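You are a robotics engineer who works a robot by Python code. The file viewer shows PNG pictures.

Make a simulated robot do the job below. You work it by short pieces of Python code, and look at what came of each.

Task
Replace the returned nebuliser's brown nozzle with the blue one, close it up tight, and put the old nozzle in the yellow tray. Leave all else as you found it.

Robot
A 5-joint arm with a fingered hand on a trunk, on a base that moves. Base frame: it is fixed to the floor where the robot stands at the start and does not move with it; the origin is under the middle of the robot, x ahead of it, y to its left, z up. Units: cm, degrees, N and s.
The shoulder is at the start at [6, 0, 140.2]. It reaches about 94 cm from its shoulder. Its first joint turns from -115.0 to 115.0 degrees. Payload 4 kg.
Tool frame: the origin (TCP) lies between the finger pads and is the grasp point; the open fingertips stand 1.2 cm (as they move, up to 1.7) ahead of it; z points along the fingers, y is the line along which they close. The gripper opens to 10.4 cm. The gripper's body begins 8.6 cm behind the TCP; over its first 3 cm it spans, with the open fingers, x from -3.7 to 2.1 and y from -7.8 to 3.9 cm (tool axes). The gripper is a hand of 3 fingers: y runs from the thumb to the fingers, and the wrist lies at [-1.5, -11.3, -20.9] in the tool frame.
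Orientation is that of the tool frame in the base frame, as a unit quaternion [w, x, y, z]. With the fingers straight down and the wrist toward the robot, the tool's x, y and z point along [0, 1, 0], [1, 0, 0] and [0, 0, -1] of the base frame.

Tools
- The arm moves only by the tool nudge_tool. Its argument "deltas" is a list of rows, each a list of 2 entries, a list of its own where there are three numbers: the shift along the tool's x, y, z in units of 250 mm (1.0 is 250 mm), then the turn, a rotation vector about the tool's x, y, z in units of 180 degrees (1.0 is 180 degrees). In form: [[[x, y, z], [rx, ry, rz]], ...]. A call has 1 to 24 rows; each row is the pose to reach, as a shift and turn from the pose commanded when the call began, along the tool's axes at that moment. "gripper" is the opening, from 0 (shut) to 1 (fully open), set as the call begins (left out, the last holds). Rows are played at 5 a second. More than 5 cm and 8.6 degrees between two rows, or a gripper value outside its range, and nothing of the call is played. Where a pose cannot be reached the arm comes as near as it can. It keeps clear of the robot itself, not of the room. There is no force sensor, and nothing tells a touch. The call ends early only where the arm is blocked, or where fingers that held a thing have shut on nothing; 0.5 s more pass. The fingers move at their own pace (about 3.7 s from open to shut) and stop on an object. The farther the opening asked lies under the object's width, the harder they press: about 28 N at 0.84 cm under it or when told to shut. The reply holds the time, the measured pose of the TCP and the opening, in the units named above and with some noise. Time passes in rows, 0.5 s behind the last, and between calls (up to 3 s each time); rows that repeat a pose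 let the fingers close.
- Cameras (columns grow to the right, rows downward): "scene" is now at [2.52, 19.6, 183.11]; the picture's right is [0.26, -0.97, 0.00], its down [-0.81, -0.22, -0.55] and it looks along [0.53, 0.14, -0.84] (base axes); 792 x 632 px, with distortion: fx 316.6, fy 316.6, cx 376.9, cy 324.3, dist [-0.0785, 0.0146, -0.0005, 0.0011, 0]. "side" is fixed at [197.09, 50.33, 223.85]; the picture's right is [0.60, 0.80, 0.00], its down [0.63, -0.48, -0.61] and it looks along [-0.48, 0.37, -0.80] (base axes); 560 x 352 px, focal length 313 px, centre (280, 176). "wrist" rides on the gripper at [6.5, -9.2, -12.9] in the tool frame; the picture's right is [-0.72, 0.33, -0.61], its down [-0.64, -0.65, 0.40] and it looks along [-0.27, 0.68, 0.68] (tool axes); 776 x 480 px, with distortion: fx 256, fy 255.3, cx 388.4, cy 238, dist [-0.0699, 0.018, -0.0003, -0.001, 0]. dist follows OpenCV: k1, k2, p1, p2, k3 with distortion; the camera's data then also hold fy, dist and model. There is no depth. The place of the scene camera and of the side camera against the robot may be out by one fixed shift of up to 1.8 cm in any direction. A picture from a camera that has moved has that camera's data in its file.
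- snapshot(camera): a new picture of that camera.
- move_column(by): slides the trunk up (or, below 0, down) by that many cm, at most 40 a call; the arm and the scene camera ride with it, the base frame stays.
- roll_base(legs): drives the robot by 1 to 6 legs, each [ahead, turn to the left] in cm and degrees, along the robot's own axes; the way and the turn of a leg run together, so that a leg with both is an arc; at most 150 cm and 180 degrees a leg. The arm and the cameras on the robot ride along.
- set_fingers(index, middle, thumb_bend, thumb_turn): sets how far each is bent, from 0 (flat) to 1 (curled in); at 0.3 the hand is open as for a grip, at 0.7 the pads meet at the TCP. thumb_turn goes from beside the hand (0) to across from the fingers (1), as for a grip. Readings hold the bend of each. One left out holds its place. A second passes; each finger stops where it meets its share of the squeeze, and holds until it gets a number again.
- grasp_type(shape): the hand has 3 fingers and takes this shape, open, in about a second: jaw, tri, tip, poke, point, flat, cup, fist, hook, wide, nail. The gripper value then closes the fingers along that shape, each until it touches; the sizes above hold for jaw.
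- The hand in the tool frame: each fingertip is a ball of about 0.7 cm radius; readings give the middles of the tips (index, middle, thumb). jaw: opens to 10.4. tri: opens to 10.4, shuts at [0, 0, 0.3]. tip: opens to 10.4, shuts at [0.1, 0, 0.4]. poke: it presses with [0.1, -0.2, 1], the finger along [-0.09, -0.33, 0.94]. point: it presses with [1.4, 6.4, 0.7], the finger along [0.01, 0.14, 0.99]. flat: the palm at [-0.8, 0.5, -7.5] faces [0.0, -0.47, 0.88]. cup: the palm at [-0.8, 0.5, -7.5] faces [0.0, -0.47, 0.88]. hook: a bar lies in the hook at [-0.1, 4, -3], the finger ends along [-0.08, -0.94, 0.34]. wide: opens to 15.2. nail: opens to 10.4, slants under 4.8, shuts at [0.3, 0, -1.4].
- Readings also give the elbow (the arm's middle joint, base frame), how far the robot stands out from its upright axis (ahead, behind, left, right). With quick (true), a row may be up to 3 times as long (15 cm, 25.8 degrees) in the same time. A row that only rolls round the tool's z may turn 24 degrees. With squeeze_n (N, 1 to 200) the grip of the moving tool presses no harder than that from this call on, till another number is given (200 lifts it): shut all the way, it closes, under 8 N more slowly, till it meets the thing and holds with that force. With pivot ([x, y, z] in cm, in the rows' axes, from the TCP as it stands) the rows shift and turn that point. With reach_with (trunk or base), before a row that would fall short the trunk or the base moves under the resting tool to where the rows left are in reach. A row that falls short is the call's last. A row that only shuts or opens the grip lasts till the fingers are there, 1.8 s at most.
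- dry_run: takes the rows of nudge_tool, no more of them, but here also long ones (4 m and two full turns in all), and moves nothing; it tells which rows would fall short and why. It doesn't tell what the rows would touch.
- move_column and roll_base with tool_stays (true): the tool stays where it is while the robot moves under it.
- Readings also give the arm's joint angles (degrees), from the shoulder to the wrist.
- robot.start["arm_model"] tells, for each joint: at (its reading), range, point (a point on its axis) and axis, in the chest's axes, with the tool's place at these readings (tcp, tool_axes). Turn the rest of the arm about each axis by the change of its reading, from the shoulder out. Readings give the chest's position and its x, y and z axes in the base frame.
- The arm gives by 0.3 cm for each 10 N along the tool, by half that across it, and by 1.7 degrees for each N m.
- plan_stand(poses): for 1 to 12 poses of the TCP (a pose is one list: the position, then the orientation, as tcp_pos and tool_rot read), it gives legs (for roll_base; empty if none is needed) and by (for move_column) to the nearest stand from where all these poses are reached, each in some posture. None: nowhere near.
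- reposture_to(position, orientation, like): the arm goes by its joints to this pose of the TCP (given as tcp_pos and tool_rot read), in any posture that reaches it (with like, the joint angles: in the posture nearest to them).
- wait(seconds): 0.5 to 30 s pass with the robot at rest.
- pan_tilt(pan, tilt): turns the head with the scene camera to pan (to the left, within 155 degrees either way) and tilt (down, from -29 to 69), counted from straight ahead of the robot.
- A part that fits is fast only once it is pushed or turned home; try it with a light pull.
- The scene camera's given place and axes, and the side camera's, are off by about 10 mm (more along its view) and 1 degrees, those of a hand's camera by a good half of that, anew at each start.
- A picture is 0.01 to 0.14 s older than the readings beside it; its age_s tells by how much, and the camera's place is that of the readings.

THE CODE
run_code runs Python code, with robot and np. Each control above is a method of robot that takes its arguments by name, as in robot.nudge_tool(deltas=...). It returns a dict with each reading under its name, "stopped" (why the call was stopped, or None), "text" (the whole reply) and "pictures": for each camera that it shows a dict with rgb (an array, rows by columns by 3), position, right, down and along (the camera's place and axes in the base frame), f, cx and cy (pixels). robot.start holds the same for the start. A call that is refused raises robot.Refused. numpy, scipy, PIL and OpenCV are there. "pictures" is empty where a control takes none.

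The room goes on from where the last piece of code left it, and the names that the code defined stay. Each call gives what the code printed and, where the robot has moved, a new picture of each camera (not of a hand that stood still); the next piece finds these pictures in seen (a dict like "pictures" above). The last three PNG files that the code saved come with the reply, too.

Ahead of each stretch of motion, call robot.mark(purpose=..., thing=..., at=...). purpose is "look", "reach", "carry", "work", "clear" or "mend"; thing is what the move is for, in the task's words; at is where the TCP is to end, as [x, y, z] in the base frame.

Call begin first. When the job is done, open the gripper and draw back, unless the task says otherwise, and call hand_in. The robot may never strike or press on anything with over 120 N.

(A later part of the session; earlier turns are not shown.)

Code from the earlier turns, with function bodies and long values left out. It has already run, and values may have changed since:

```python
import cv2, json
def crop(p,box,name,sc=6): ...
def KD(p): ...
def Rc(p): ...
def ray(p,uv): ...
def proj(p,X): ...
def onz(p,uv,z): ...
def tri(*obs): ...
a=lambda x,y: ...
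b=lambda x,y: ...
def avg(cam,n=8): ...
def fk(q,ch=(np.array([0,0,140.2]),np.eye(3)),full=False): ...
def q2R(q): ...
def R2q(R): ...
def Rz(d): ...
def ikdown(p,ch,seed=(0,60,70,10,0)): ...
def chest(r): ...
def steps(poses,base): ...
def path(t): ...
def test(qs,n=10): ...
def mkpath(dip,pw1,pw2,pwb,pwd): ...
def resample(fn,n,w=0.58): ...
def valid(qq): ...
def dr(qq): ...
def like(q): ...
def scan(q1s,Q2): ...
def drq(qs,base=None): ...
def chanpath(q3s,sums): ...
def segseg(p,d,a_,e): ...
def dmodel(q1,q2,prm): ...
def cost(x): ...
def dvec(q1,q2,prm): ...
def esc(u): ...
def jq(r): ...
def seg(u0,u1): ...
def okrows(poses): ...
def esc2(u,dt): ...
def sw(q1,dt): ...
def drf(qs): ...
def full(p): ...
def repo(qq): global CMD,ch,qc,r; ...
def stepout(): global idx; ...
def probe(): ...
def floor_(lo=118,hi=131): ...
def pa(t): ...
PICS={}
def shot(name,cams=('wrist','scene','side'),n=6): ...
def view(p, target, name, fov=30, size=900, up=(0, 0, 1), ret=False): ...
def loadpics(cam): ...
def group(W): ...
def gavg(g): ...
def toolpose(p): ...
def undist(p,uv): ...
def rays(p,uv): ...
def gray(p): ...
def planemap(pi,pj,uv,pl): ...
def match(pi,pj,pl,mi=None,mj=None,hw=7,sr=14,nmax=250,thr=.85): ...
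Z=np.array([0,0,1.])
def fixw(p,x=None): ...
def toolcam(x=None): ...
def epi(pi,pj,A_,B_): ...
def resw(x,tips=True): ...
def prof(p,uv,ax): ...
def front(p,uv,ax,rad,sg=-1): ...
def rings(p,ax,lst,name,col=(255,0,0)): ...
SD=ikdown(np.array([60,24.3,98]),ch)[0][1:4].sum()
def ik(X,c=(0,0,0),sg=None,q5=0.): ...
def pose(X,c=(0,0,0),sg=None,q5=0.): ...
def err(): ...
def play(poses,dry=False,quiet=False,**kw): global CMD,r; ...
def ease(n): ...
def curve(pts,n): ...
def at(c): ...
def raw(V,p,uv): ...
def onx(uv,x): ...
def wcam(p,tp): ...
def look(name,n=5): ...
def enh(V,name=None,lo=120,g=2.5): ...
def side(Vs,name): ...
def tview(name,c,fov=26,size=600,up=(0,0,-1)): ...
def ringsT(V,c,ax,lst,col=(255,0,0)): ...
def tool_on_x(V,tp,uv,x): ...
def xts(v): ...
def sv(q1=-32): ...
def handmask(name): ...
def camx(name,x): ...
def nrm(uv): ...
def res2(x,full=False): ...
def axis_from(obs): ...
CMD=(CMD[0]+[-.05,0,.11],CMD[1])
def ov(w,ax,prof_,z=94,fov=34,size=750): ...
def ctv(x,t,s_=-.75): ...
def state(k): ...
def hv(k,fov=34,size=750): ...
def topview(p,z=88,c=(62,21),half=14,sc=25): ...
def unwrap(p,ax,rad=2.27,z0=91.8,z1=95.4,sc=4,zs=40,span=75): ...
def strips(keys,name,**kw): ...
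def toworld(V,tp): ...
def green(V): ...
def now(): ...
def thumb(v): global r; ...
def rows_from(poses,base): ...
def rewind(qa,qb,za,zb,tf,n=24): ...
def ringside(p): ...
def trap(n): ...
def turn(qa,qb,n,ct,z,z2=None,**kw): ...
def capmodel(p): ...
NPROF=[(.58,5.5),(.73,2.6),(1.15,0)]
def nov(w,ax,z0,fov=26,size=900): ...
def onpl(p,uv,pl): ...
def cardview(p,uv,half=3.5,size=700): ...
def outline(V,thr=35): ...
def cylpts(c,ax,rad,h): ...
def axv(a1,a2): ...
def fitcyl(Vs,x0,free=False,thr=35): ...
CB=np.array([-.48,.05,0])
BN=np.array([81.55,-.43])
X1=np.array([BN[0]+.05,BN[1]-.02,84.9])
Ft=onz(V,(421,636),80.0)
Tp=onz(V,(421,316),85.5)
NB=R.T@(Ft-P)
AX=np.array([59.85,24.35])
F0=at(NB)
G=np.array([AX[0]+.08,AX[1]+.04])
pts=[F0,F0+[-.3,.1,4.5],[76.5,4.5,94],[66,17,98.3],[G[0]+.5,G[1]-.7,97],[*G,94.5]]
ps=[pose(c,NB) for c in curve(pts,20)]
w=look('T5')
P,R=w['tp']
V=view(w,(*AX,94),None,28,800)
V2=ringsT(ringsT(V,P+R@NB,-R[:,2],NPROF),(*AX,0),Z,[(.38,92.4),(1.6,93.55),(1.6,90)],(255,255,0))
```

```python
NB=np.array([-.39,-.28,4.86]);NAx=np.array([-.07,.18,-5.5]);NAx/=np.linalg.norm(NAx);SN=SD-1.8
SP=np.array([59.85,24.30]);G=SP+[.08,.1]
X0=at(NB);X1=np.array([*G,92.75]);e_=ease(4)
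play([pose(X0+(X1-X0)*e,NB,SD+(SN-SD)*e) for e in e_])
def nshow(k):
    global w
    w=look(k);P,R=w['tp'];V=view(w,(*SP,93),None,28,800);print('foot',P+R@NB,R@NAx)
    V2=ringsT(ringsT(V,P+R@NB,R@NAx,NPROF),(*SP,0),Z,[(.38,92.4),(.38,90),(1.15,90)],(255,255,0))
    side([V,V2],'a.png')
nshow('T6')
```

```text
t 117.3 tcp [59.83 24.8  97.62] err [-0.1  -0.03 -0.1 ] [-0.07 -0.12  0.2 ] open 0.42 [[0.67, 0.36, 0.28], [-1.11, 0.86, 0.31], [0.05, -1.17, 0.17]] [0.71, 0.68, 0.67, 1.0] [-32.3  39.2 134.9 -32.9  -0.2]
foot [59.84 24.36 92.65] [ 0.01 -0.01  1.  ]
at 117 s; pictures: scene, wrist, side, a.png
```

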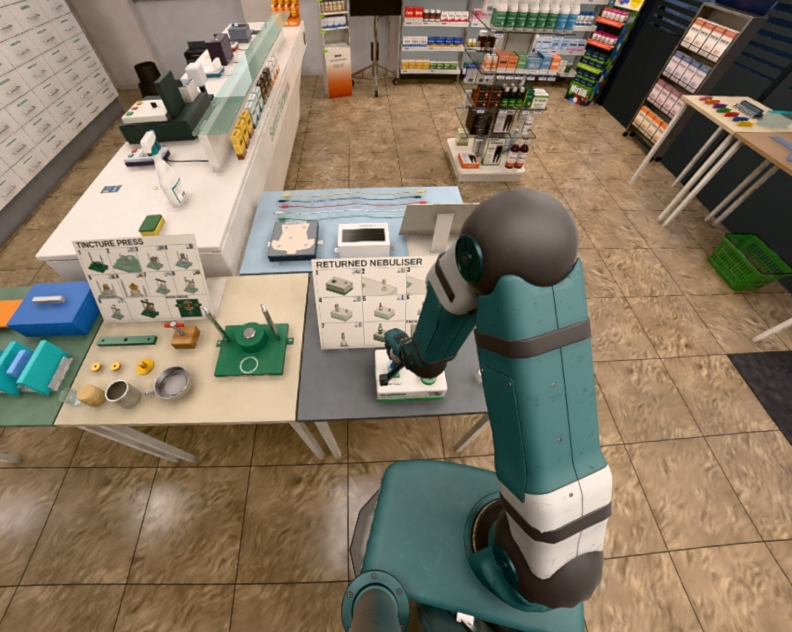

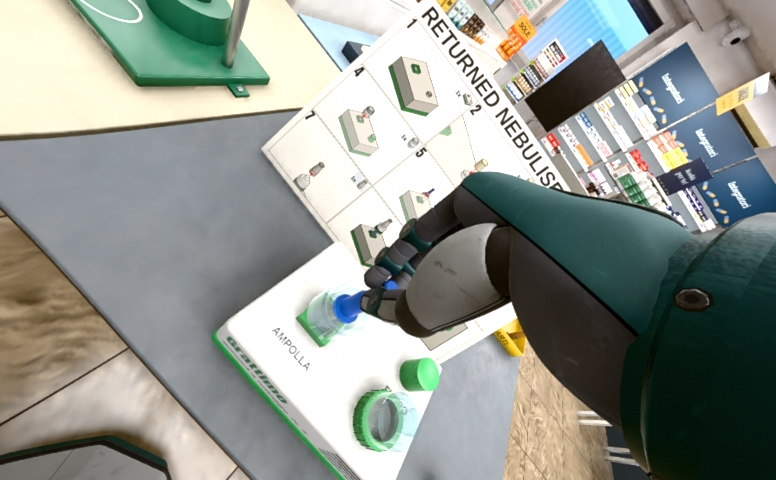

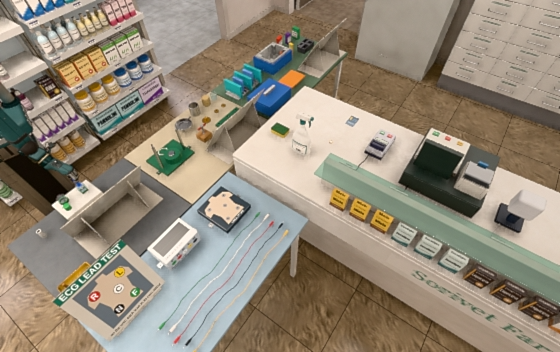

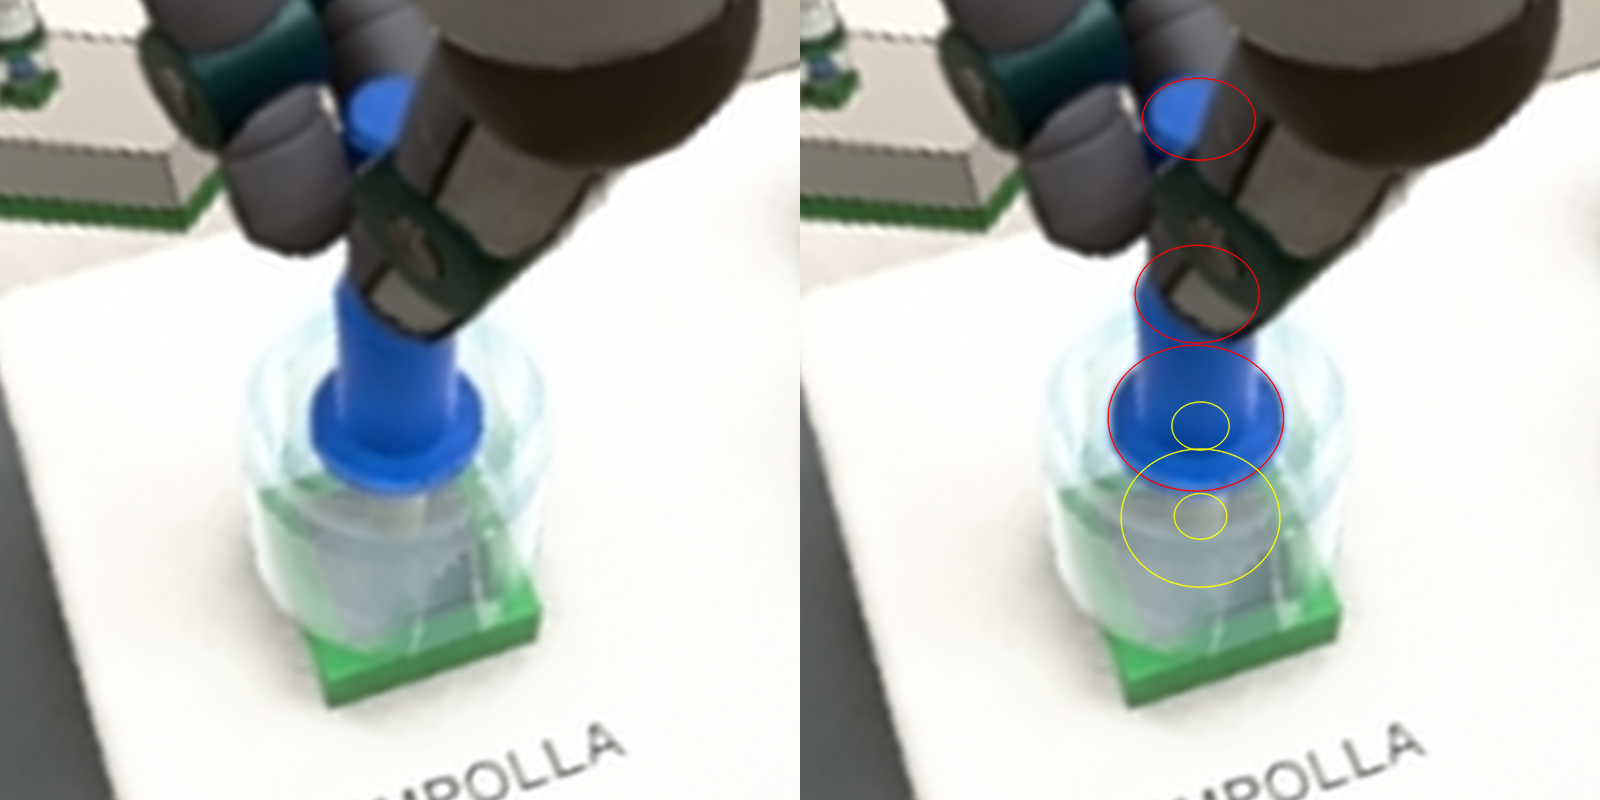

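```python
play([pose([*G,z],NB,SN) for z in (92.55,92.3,92.0,91.7)])
nshow('T7')
```

```text
t 118.5 tcp [59.83 24.8  96.57] err [-0.06 -0.1  -0.09] [-0.12 -0.04  0.1 ] open 0.43 [[0.67, 0.36, 0.28], [-1.11, 0.86, 0.31], [0.05, -1.17, 0.17]] [0.71, 0.68, 0.67, 1.0] [-32.2  41.2 134.2 -34.1  -0.2]
foot [59.87 24.29 91.61] [ 0.01 -0.01  1.  ]
at 119 s; pictures: scene, wrist, side, a.png
```

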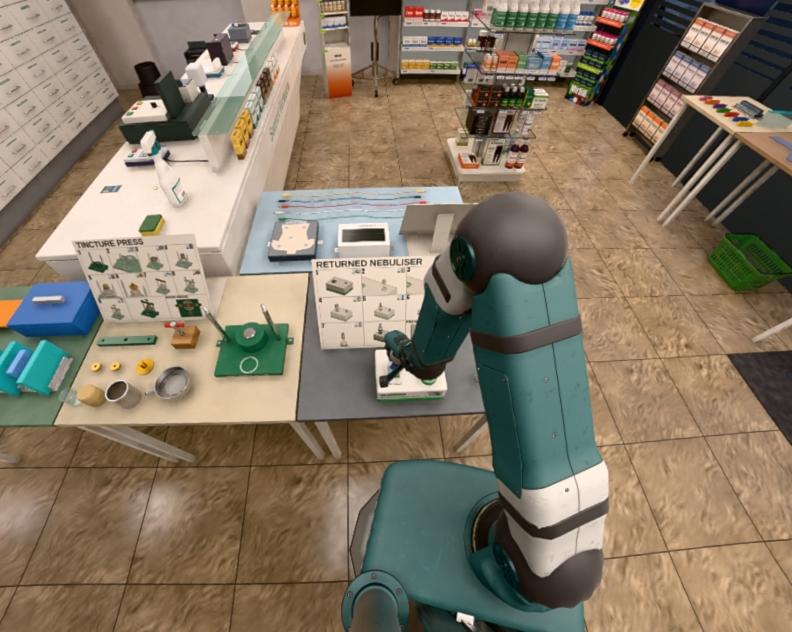

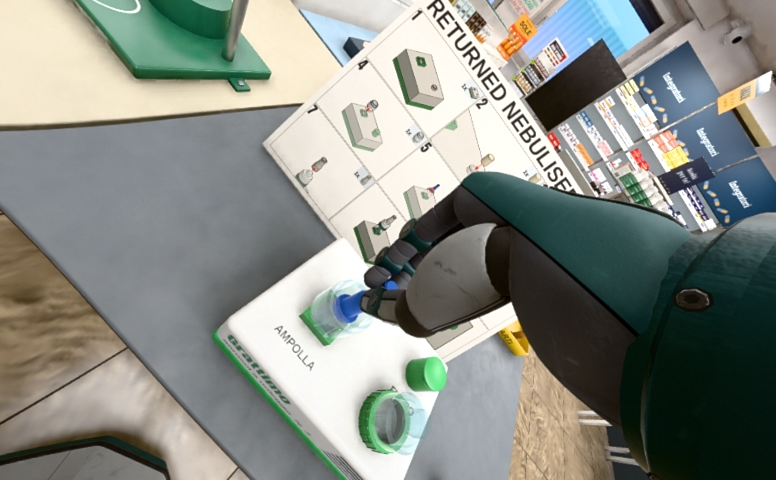

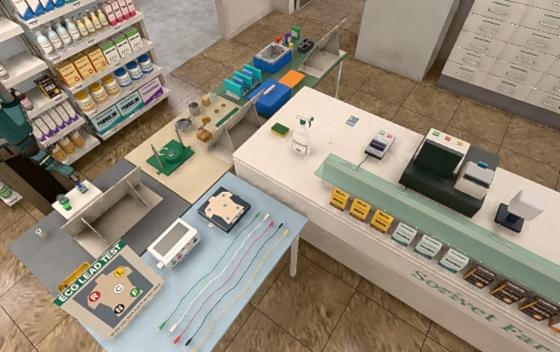

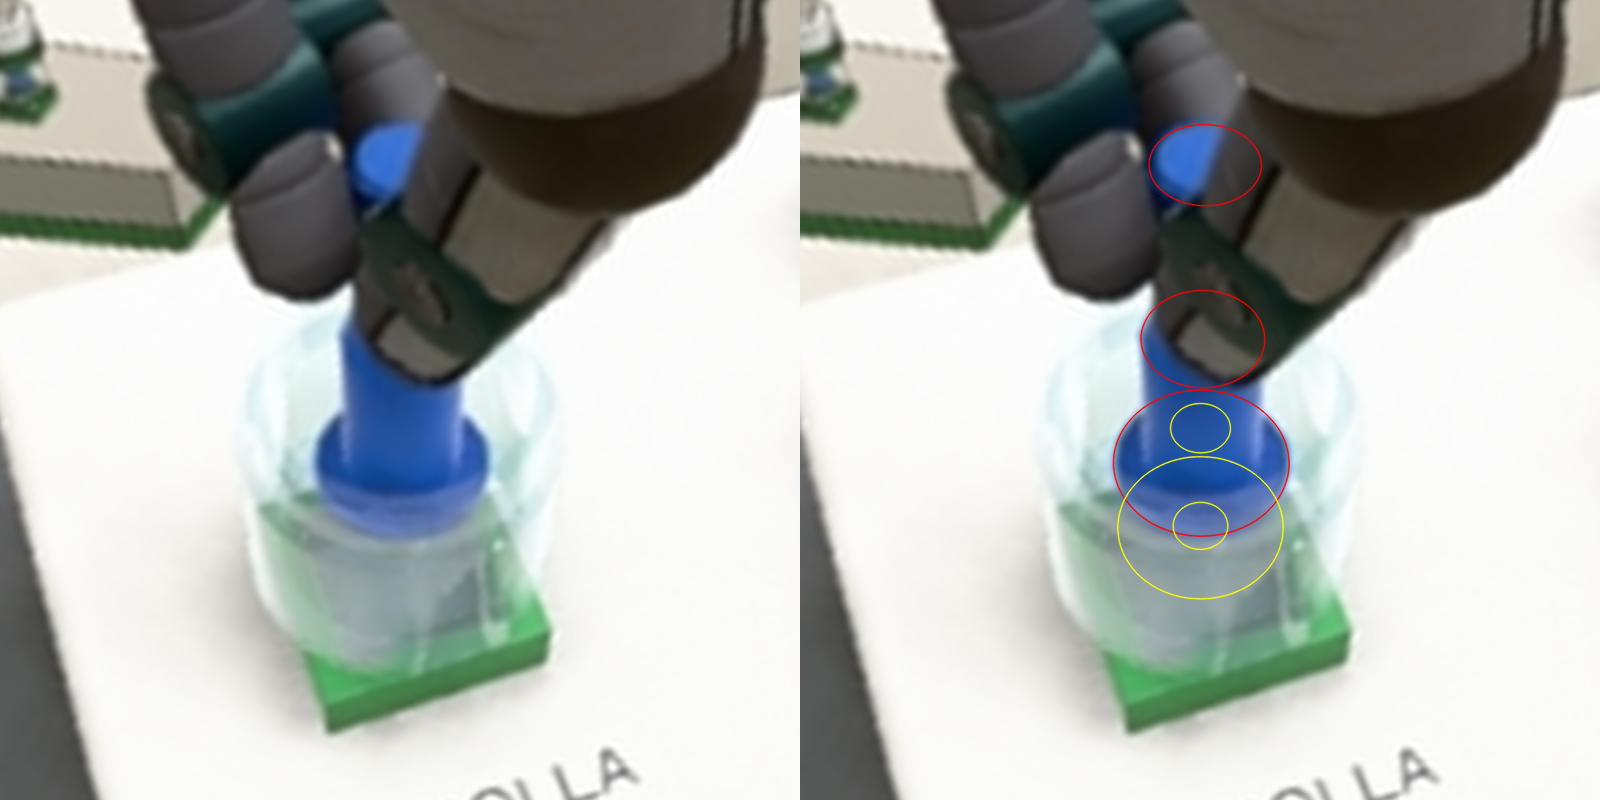

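```python
robot.mark(purpose='work',thing='blue nozzle',at=pose([*G,89.9],NB,SN)[0].round(1).tolist())
play([pose([*G,z],NB,SN) for z in (91.3,90.8,90.35,90.0,89.75,89.6)],gripper=0,squeeze_n=15)
nshow('T8')
side([ringsT(view(wcam(PICS[k]['wrist'],PICS[k]['w']['tp']),(*SP,93),None,28,800),(*SP,90),Z,NPROF,(255,255,0)) for k in ('W','X')],'b.png')
```

```text
t 120.0 tcp [59.83 24.8  94.47] err [-0.   -0.06  0.34] [-0.02 -0.21  0.1 ] open 0.39 [[0.63, 0.32, 0.33], [-1.11, 0.86, 0.31], [0.01, -0.93, 0.23]] [0.71, 0.69, 0.67, 1.0] [-32.2  44.5 133.  -36.4  -0.2]
foot [59.95 24.33 89.94] [ 0.01 -0.01  1.  ]
at 120 s; pictures: scene, wrist, side, a.png, b.png
```

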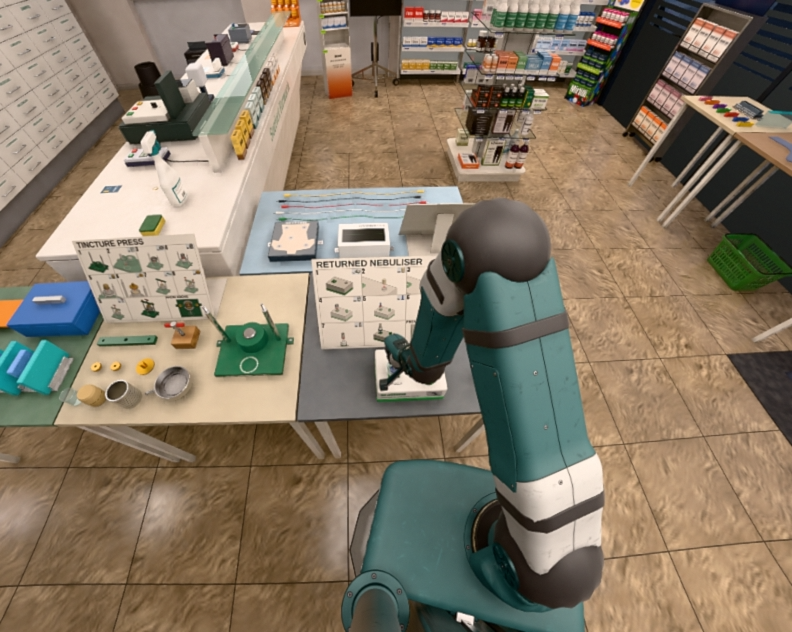

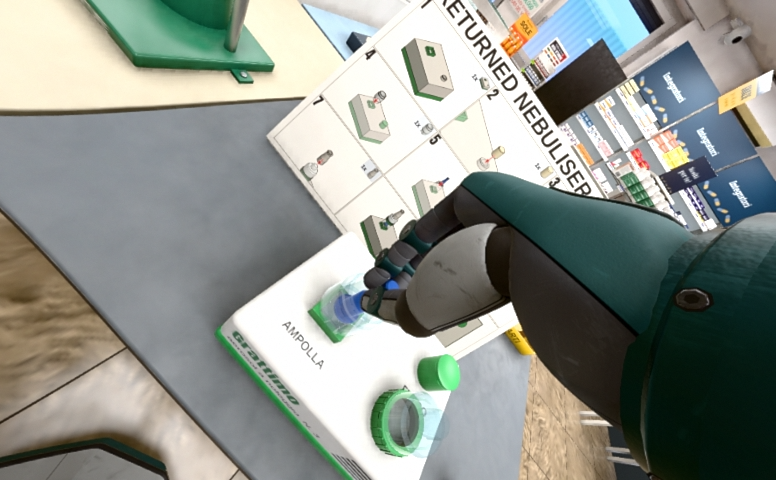

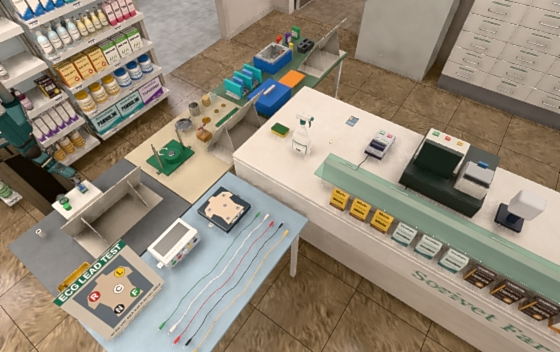

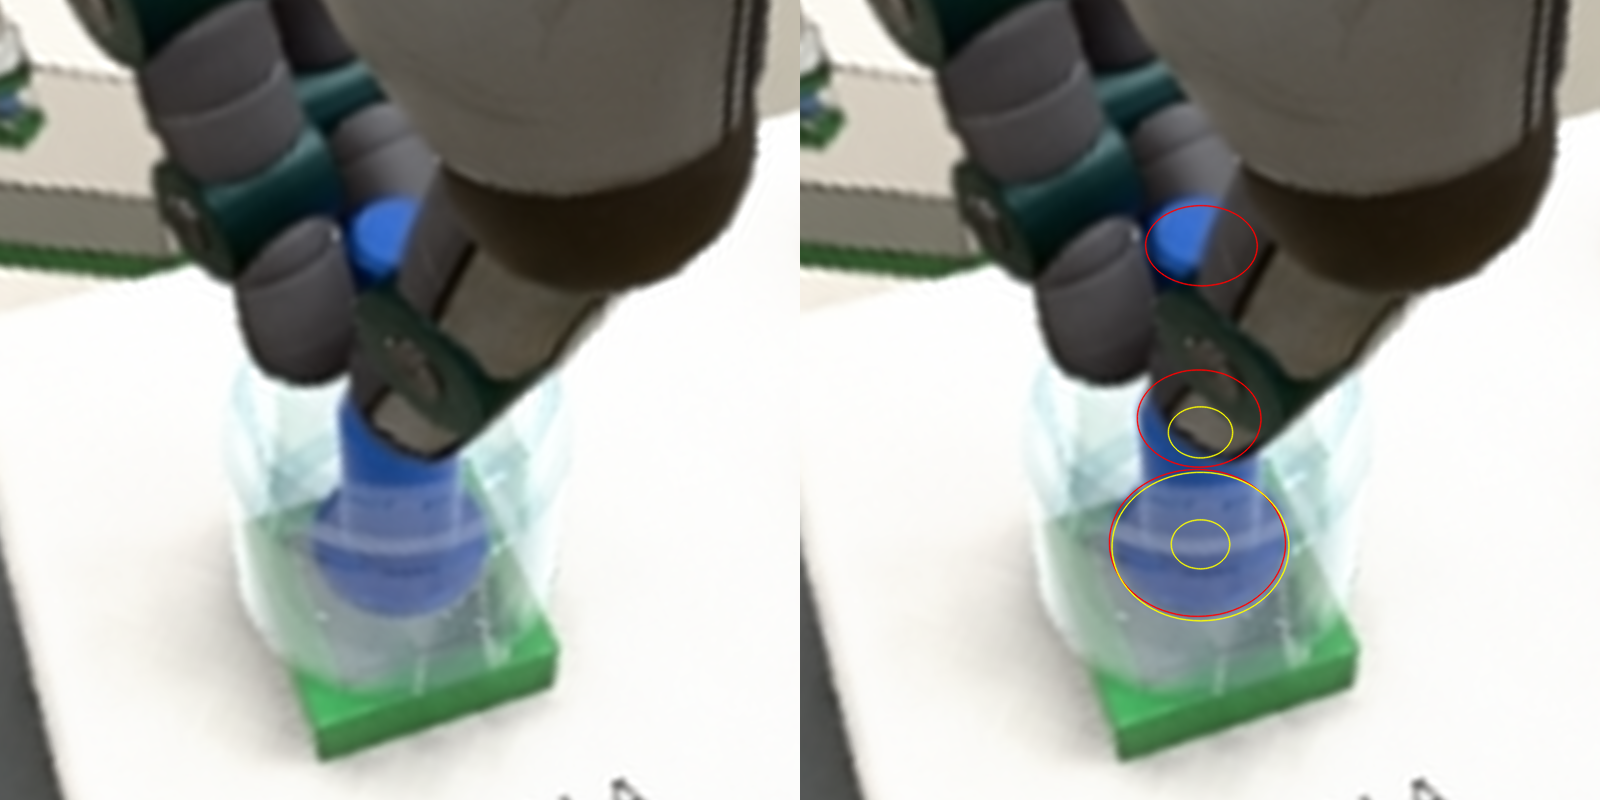

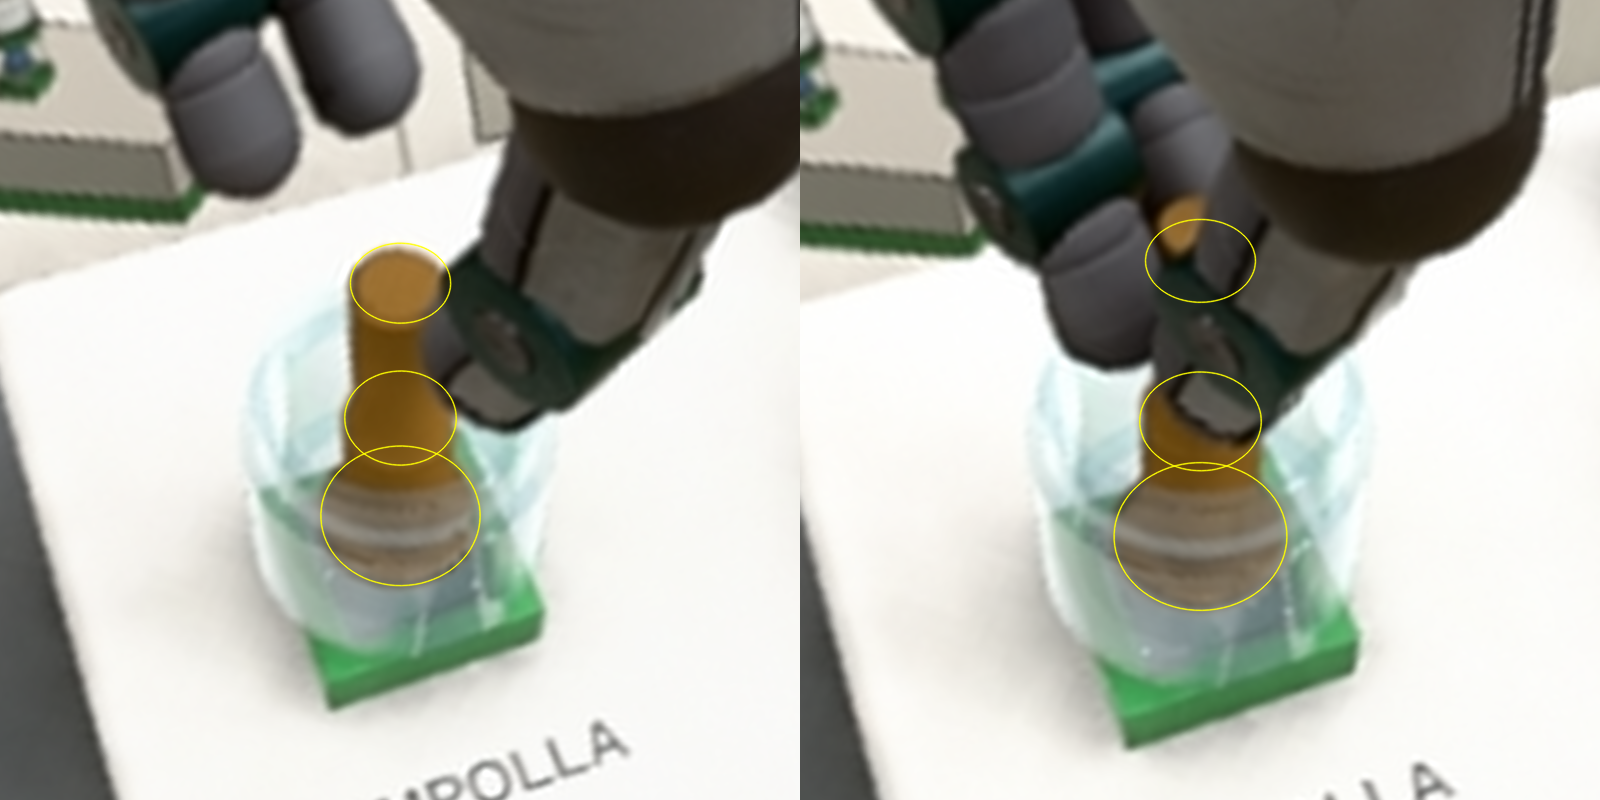

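```python
side([ringsT(view(wcam(PICS[k]['wrist'],PICS[k]['w']['tp']),(*SP,93),None,24,900),(*SP,90),Z,NPROF,(255,255,0)) for k in ('W','T8')],'b.png')
for k in ('W','X','T5','T6','T7','T8'):
    ww=wcam(PICS[k]['wrist'],PICS[k]['w']['tp']);V=view(ww,(*SP,93),None,28,800)
    print(k,ww['tp'][0])
side([topview(wcam(PICS[k]['wrist'],PICS[k]['w']['tp']),90,SP,4,70) for k in ('W','X','T8')],'a.png')
```

```text
W [59.65 24.56 97.27]
X [59.72 24.59 95.23]
T5 [59.88 24.7  99.24]
T6 [59.74 24.77 97.52]
T7 [59.77 24.7  96.47]
T8 [59.83 24.74 94.81]
at 120 s; pictures: b.png, a.png
```

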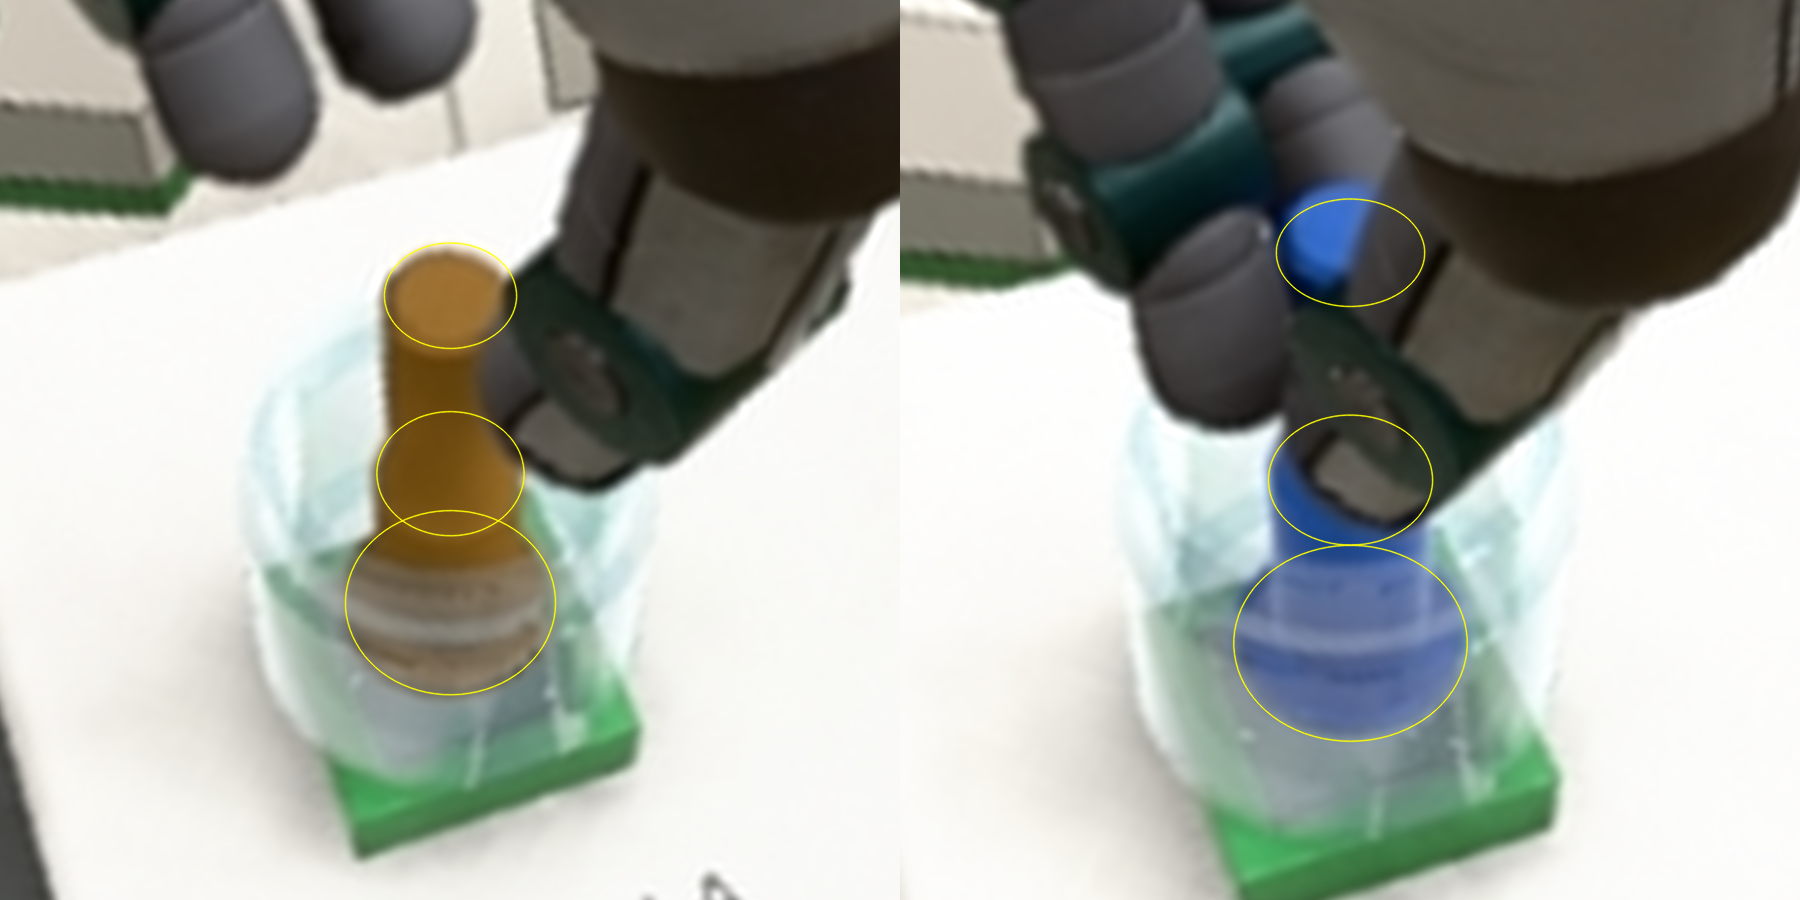

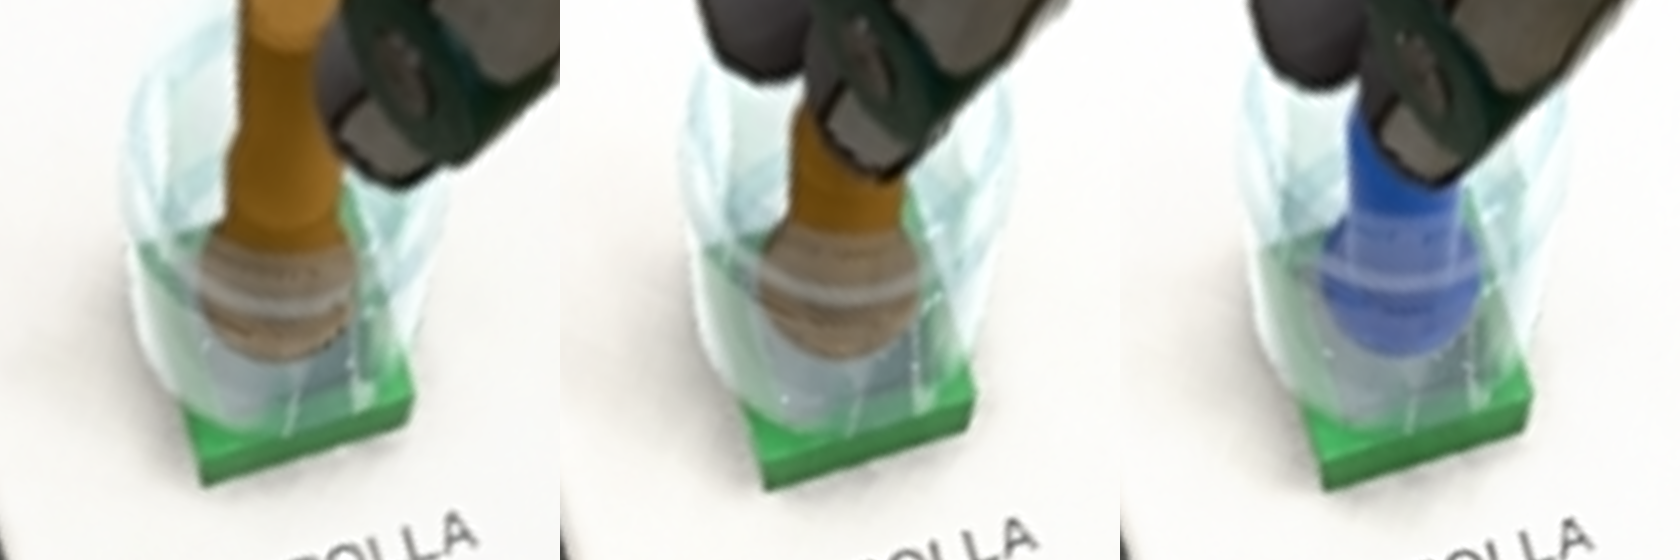

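```python
G=SP+[-.08,.08]
play([pose([*G,z],NB,SN) for z in (89.5,89.4)])
def cmpn(k):
    global w
    w=look(k);P,R=w['tp'];print('foot',P+R@NB)
    side([ringsT(view(w,(*SP,93),None,24,900),(*SP,90),Z,NPROF,(255,255,0))],'b.png')
    side([topview(wcam(PICS[j]['wrist'],PICS[j]['w']['tp']),90,SP,4,70) for j in ('W','X',k)],'a.png')
cmpn('T9')
```

```text
t 120.7 tcp [59.67 24.78 94.27] err [ 0.08 -0.    0.4 ] [ 0.04 -0.29  0.11] open 0.46 [[0.63, 0.32, 0.33], [-1.17, 0.78, 0.36], [0.01, -0.93, 0.23]] [0.71, 0.69, 0.67, 1.0] [-32.3  44.8 133.  -36.8  -0.2]
foot [59.88 24.38 89.8 ]
at 121 s; pictures: scene, wrist, side, b.png, a.png
```

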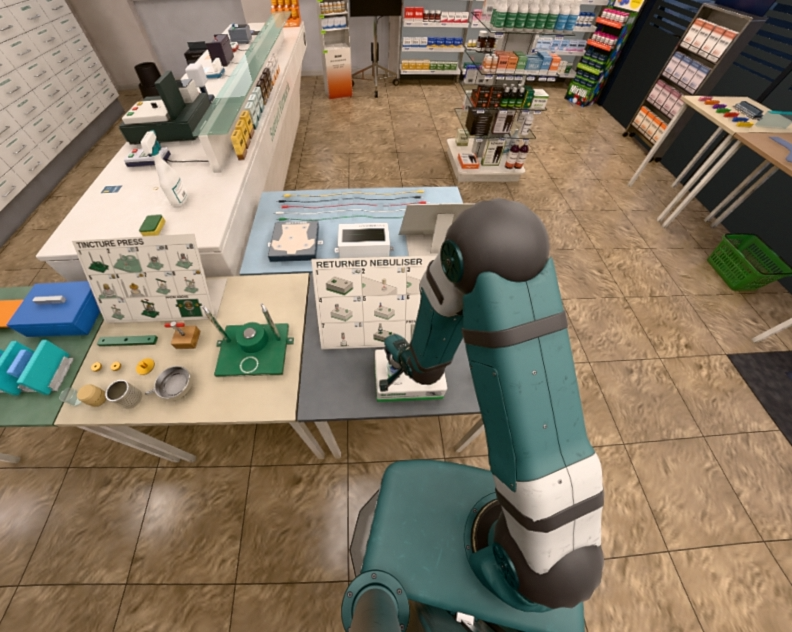

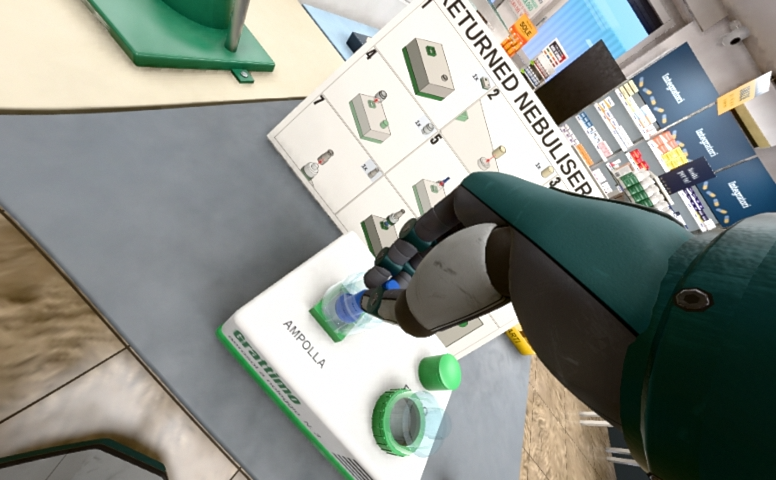

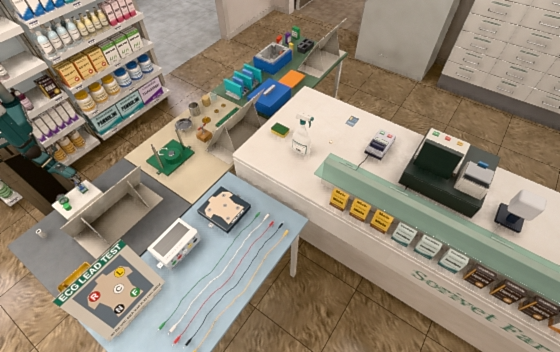

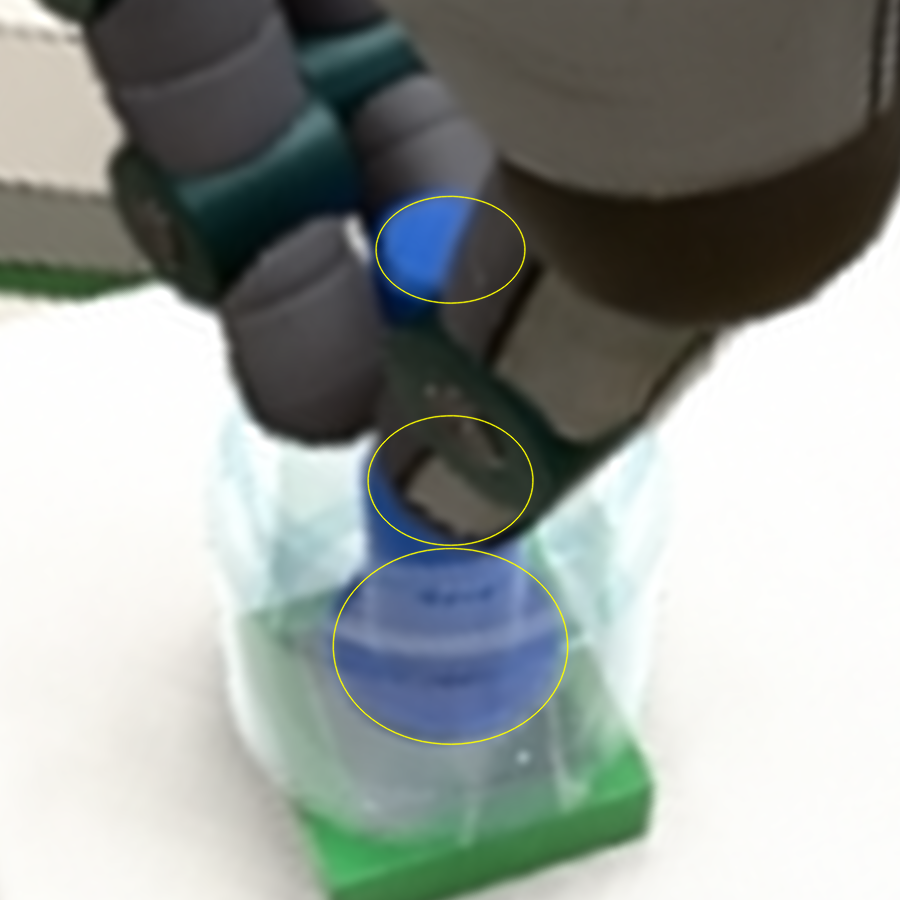

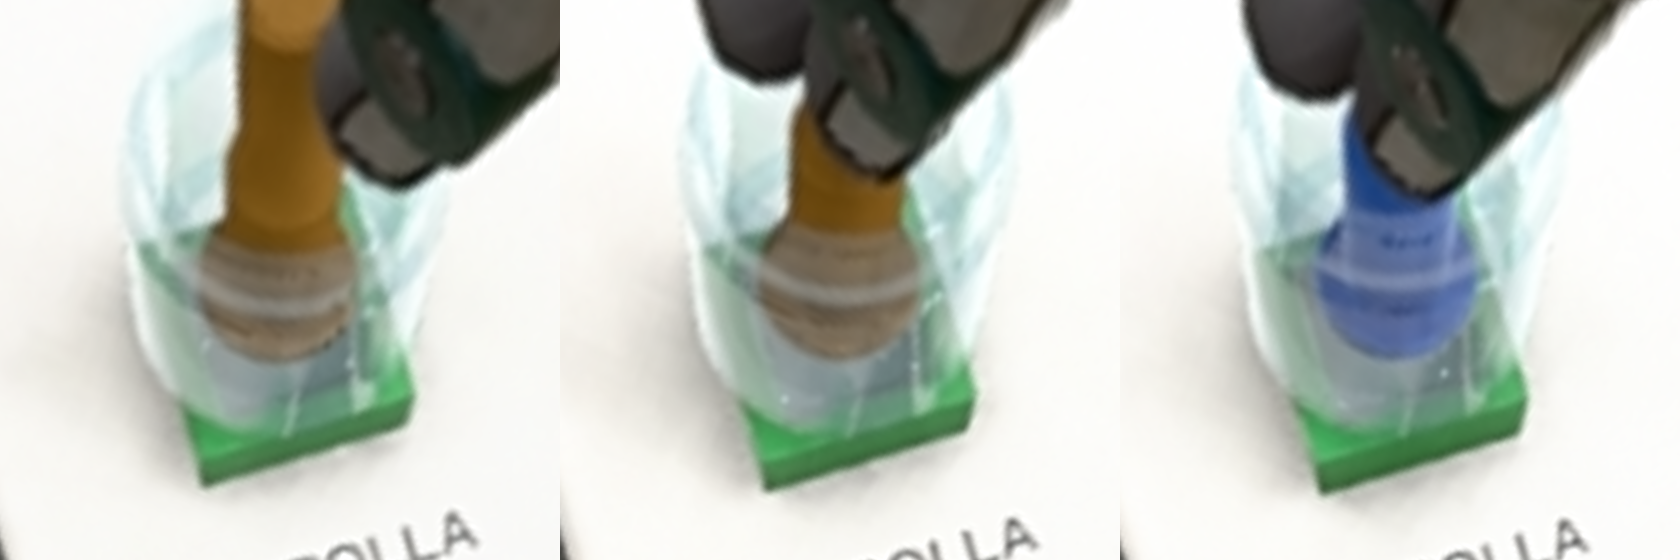

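```python
G2=SP+[.06,.08]
robot.mark(purpose='work',thing='blue nozzle',at=pose([*G2,90.5],NB,SN)[0].round(1).tolist())
play([pose([*(G+G2)/2,89.6],NB,SN),pose([*G2,89.8],NB,SN)],gripper=0,squeeze_n=1)
play([pose([*G2,z],NB,SN) for z in (90.0,90.25,90.5)])
cmpn('T10')
```

```text
t 121.5 tcp [59.81 24.78 94.67] err [-0.08 -0.01  0.13] [-0.02 -0.21  0.21] open 0.57 [[0.56, 0.43, 0.34], [-1.04, 0.89, 0.33], [0.04, -1.09, 0.19]] [0.71, 0.69, 0.66, 1.0] [-32.3  44.5 133.1 -36.5  -0.2]
t 122.5 tcp [59.81 24.78 95.37] err [-0.18 -0.08 -0.05] [-0.12 -0.04  0.21] open 0.51 [[0.66, 0.57, 0.42], [-1.09, 0.87, 0.46], [0.05, -1.29, 0.3]] [0.7, 0.68, 0.66, 1.0] [-32.3  43.4 133.6 -35.7  -0.2]
foot [59.73 24.29 90.45]
at 123 s; pictures: scene, wrist, side, b.png, a.png
```

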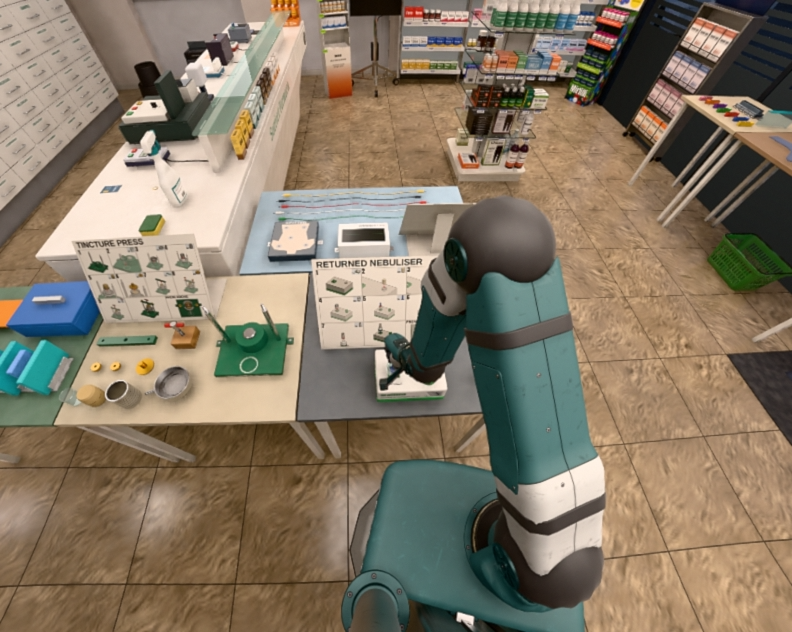

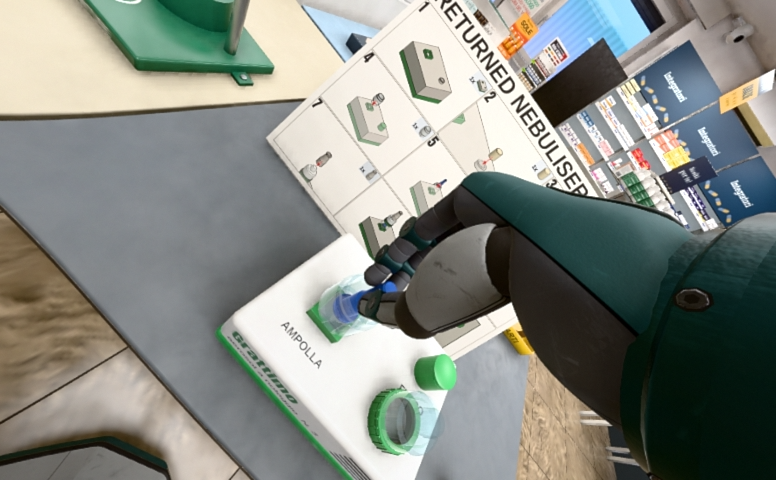

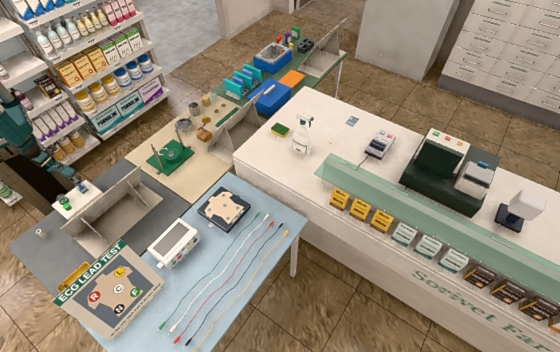

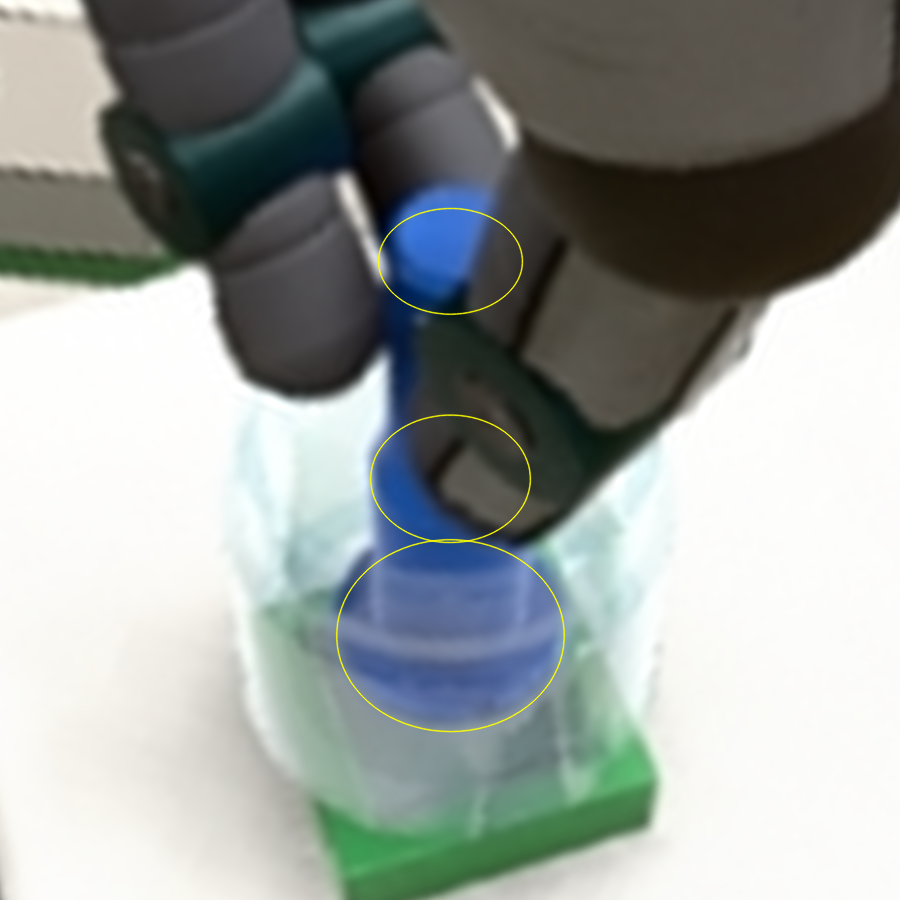

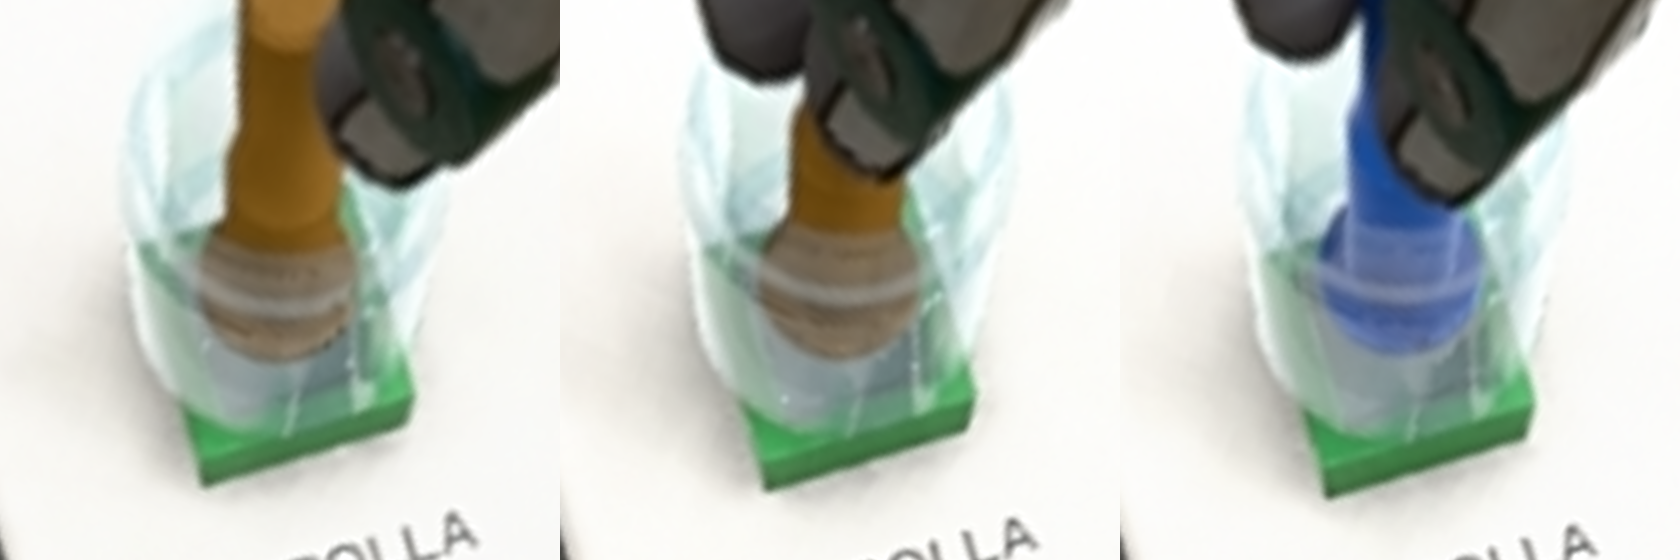

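```python
def blue(V): im=np.array(V['rgb'],float);return (im[...,2]-im[...,0])/(im.sum(-1)+30)*3
Vs=[]
for k in ('T4','T6','T7','T8','T9','T10'):
    V=tview(k,(-.42,-.18,1.8),22,600);b=blue(V)
    col=b[:,270:300].mean(1);
    # top edge & foot front edge
    it=np.argmax(col>.5*col[:200].max());colf=b[:,280:320].mean(1);g=np.gradient(cv2.GaussianBlur(colf[:,None],(1,15),3)[:,0]);ib=520+np.argmin(g[520:590])
    print(k,it,ib,PICS[k]['w']['tp'][0])
    V['rgb']=V['rgb'][:,150:450];Vs.append(V)
side(Vs,'a.png')
p=tview('T4',(-.42,-.18,1.8),22,600);print(proj(p,np.array([[-.45,-.1,-.64],[-.45,-.1,.36],NB,NB+[0,0,1]])))
```

```text
T4 116 520 [81.38 -0.04 84.86]
T6 118 520 [59.74 24.77 97.52]
T7 118 520 [59.77 24.7  96.47]
T8 112 520 [59.83 24.74 94.81]
T9 108 589 [59.76 24.78 94.67]
T10 130 520 [59.63 24.7  95.32]
[[297.86 157.65]
 [297.95 217.45]
 [302.58 441.81]
 [302.48 479.44]]
at 123 s; pictures: a.png
```

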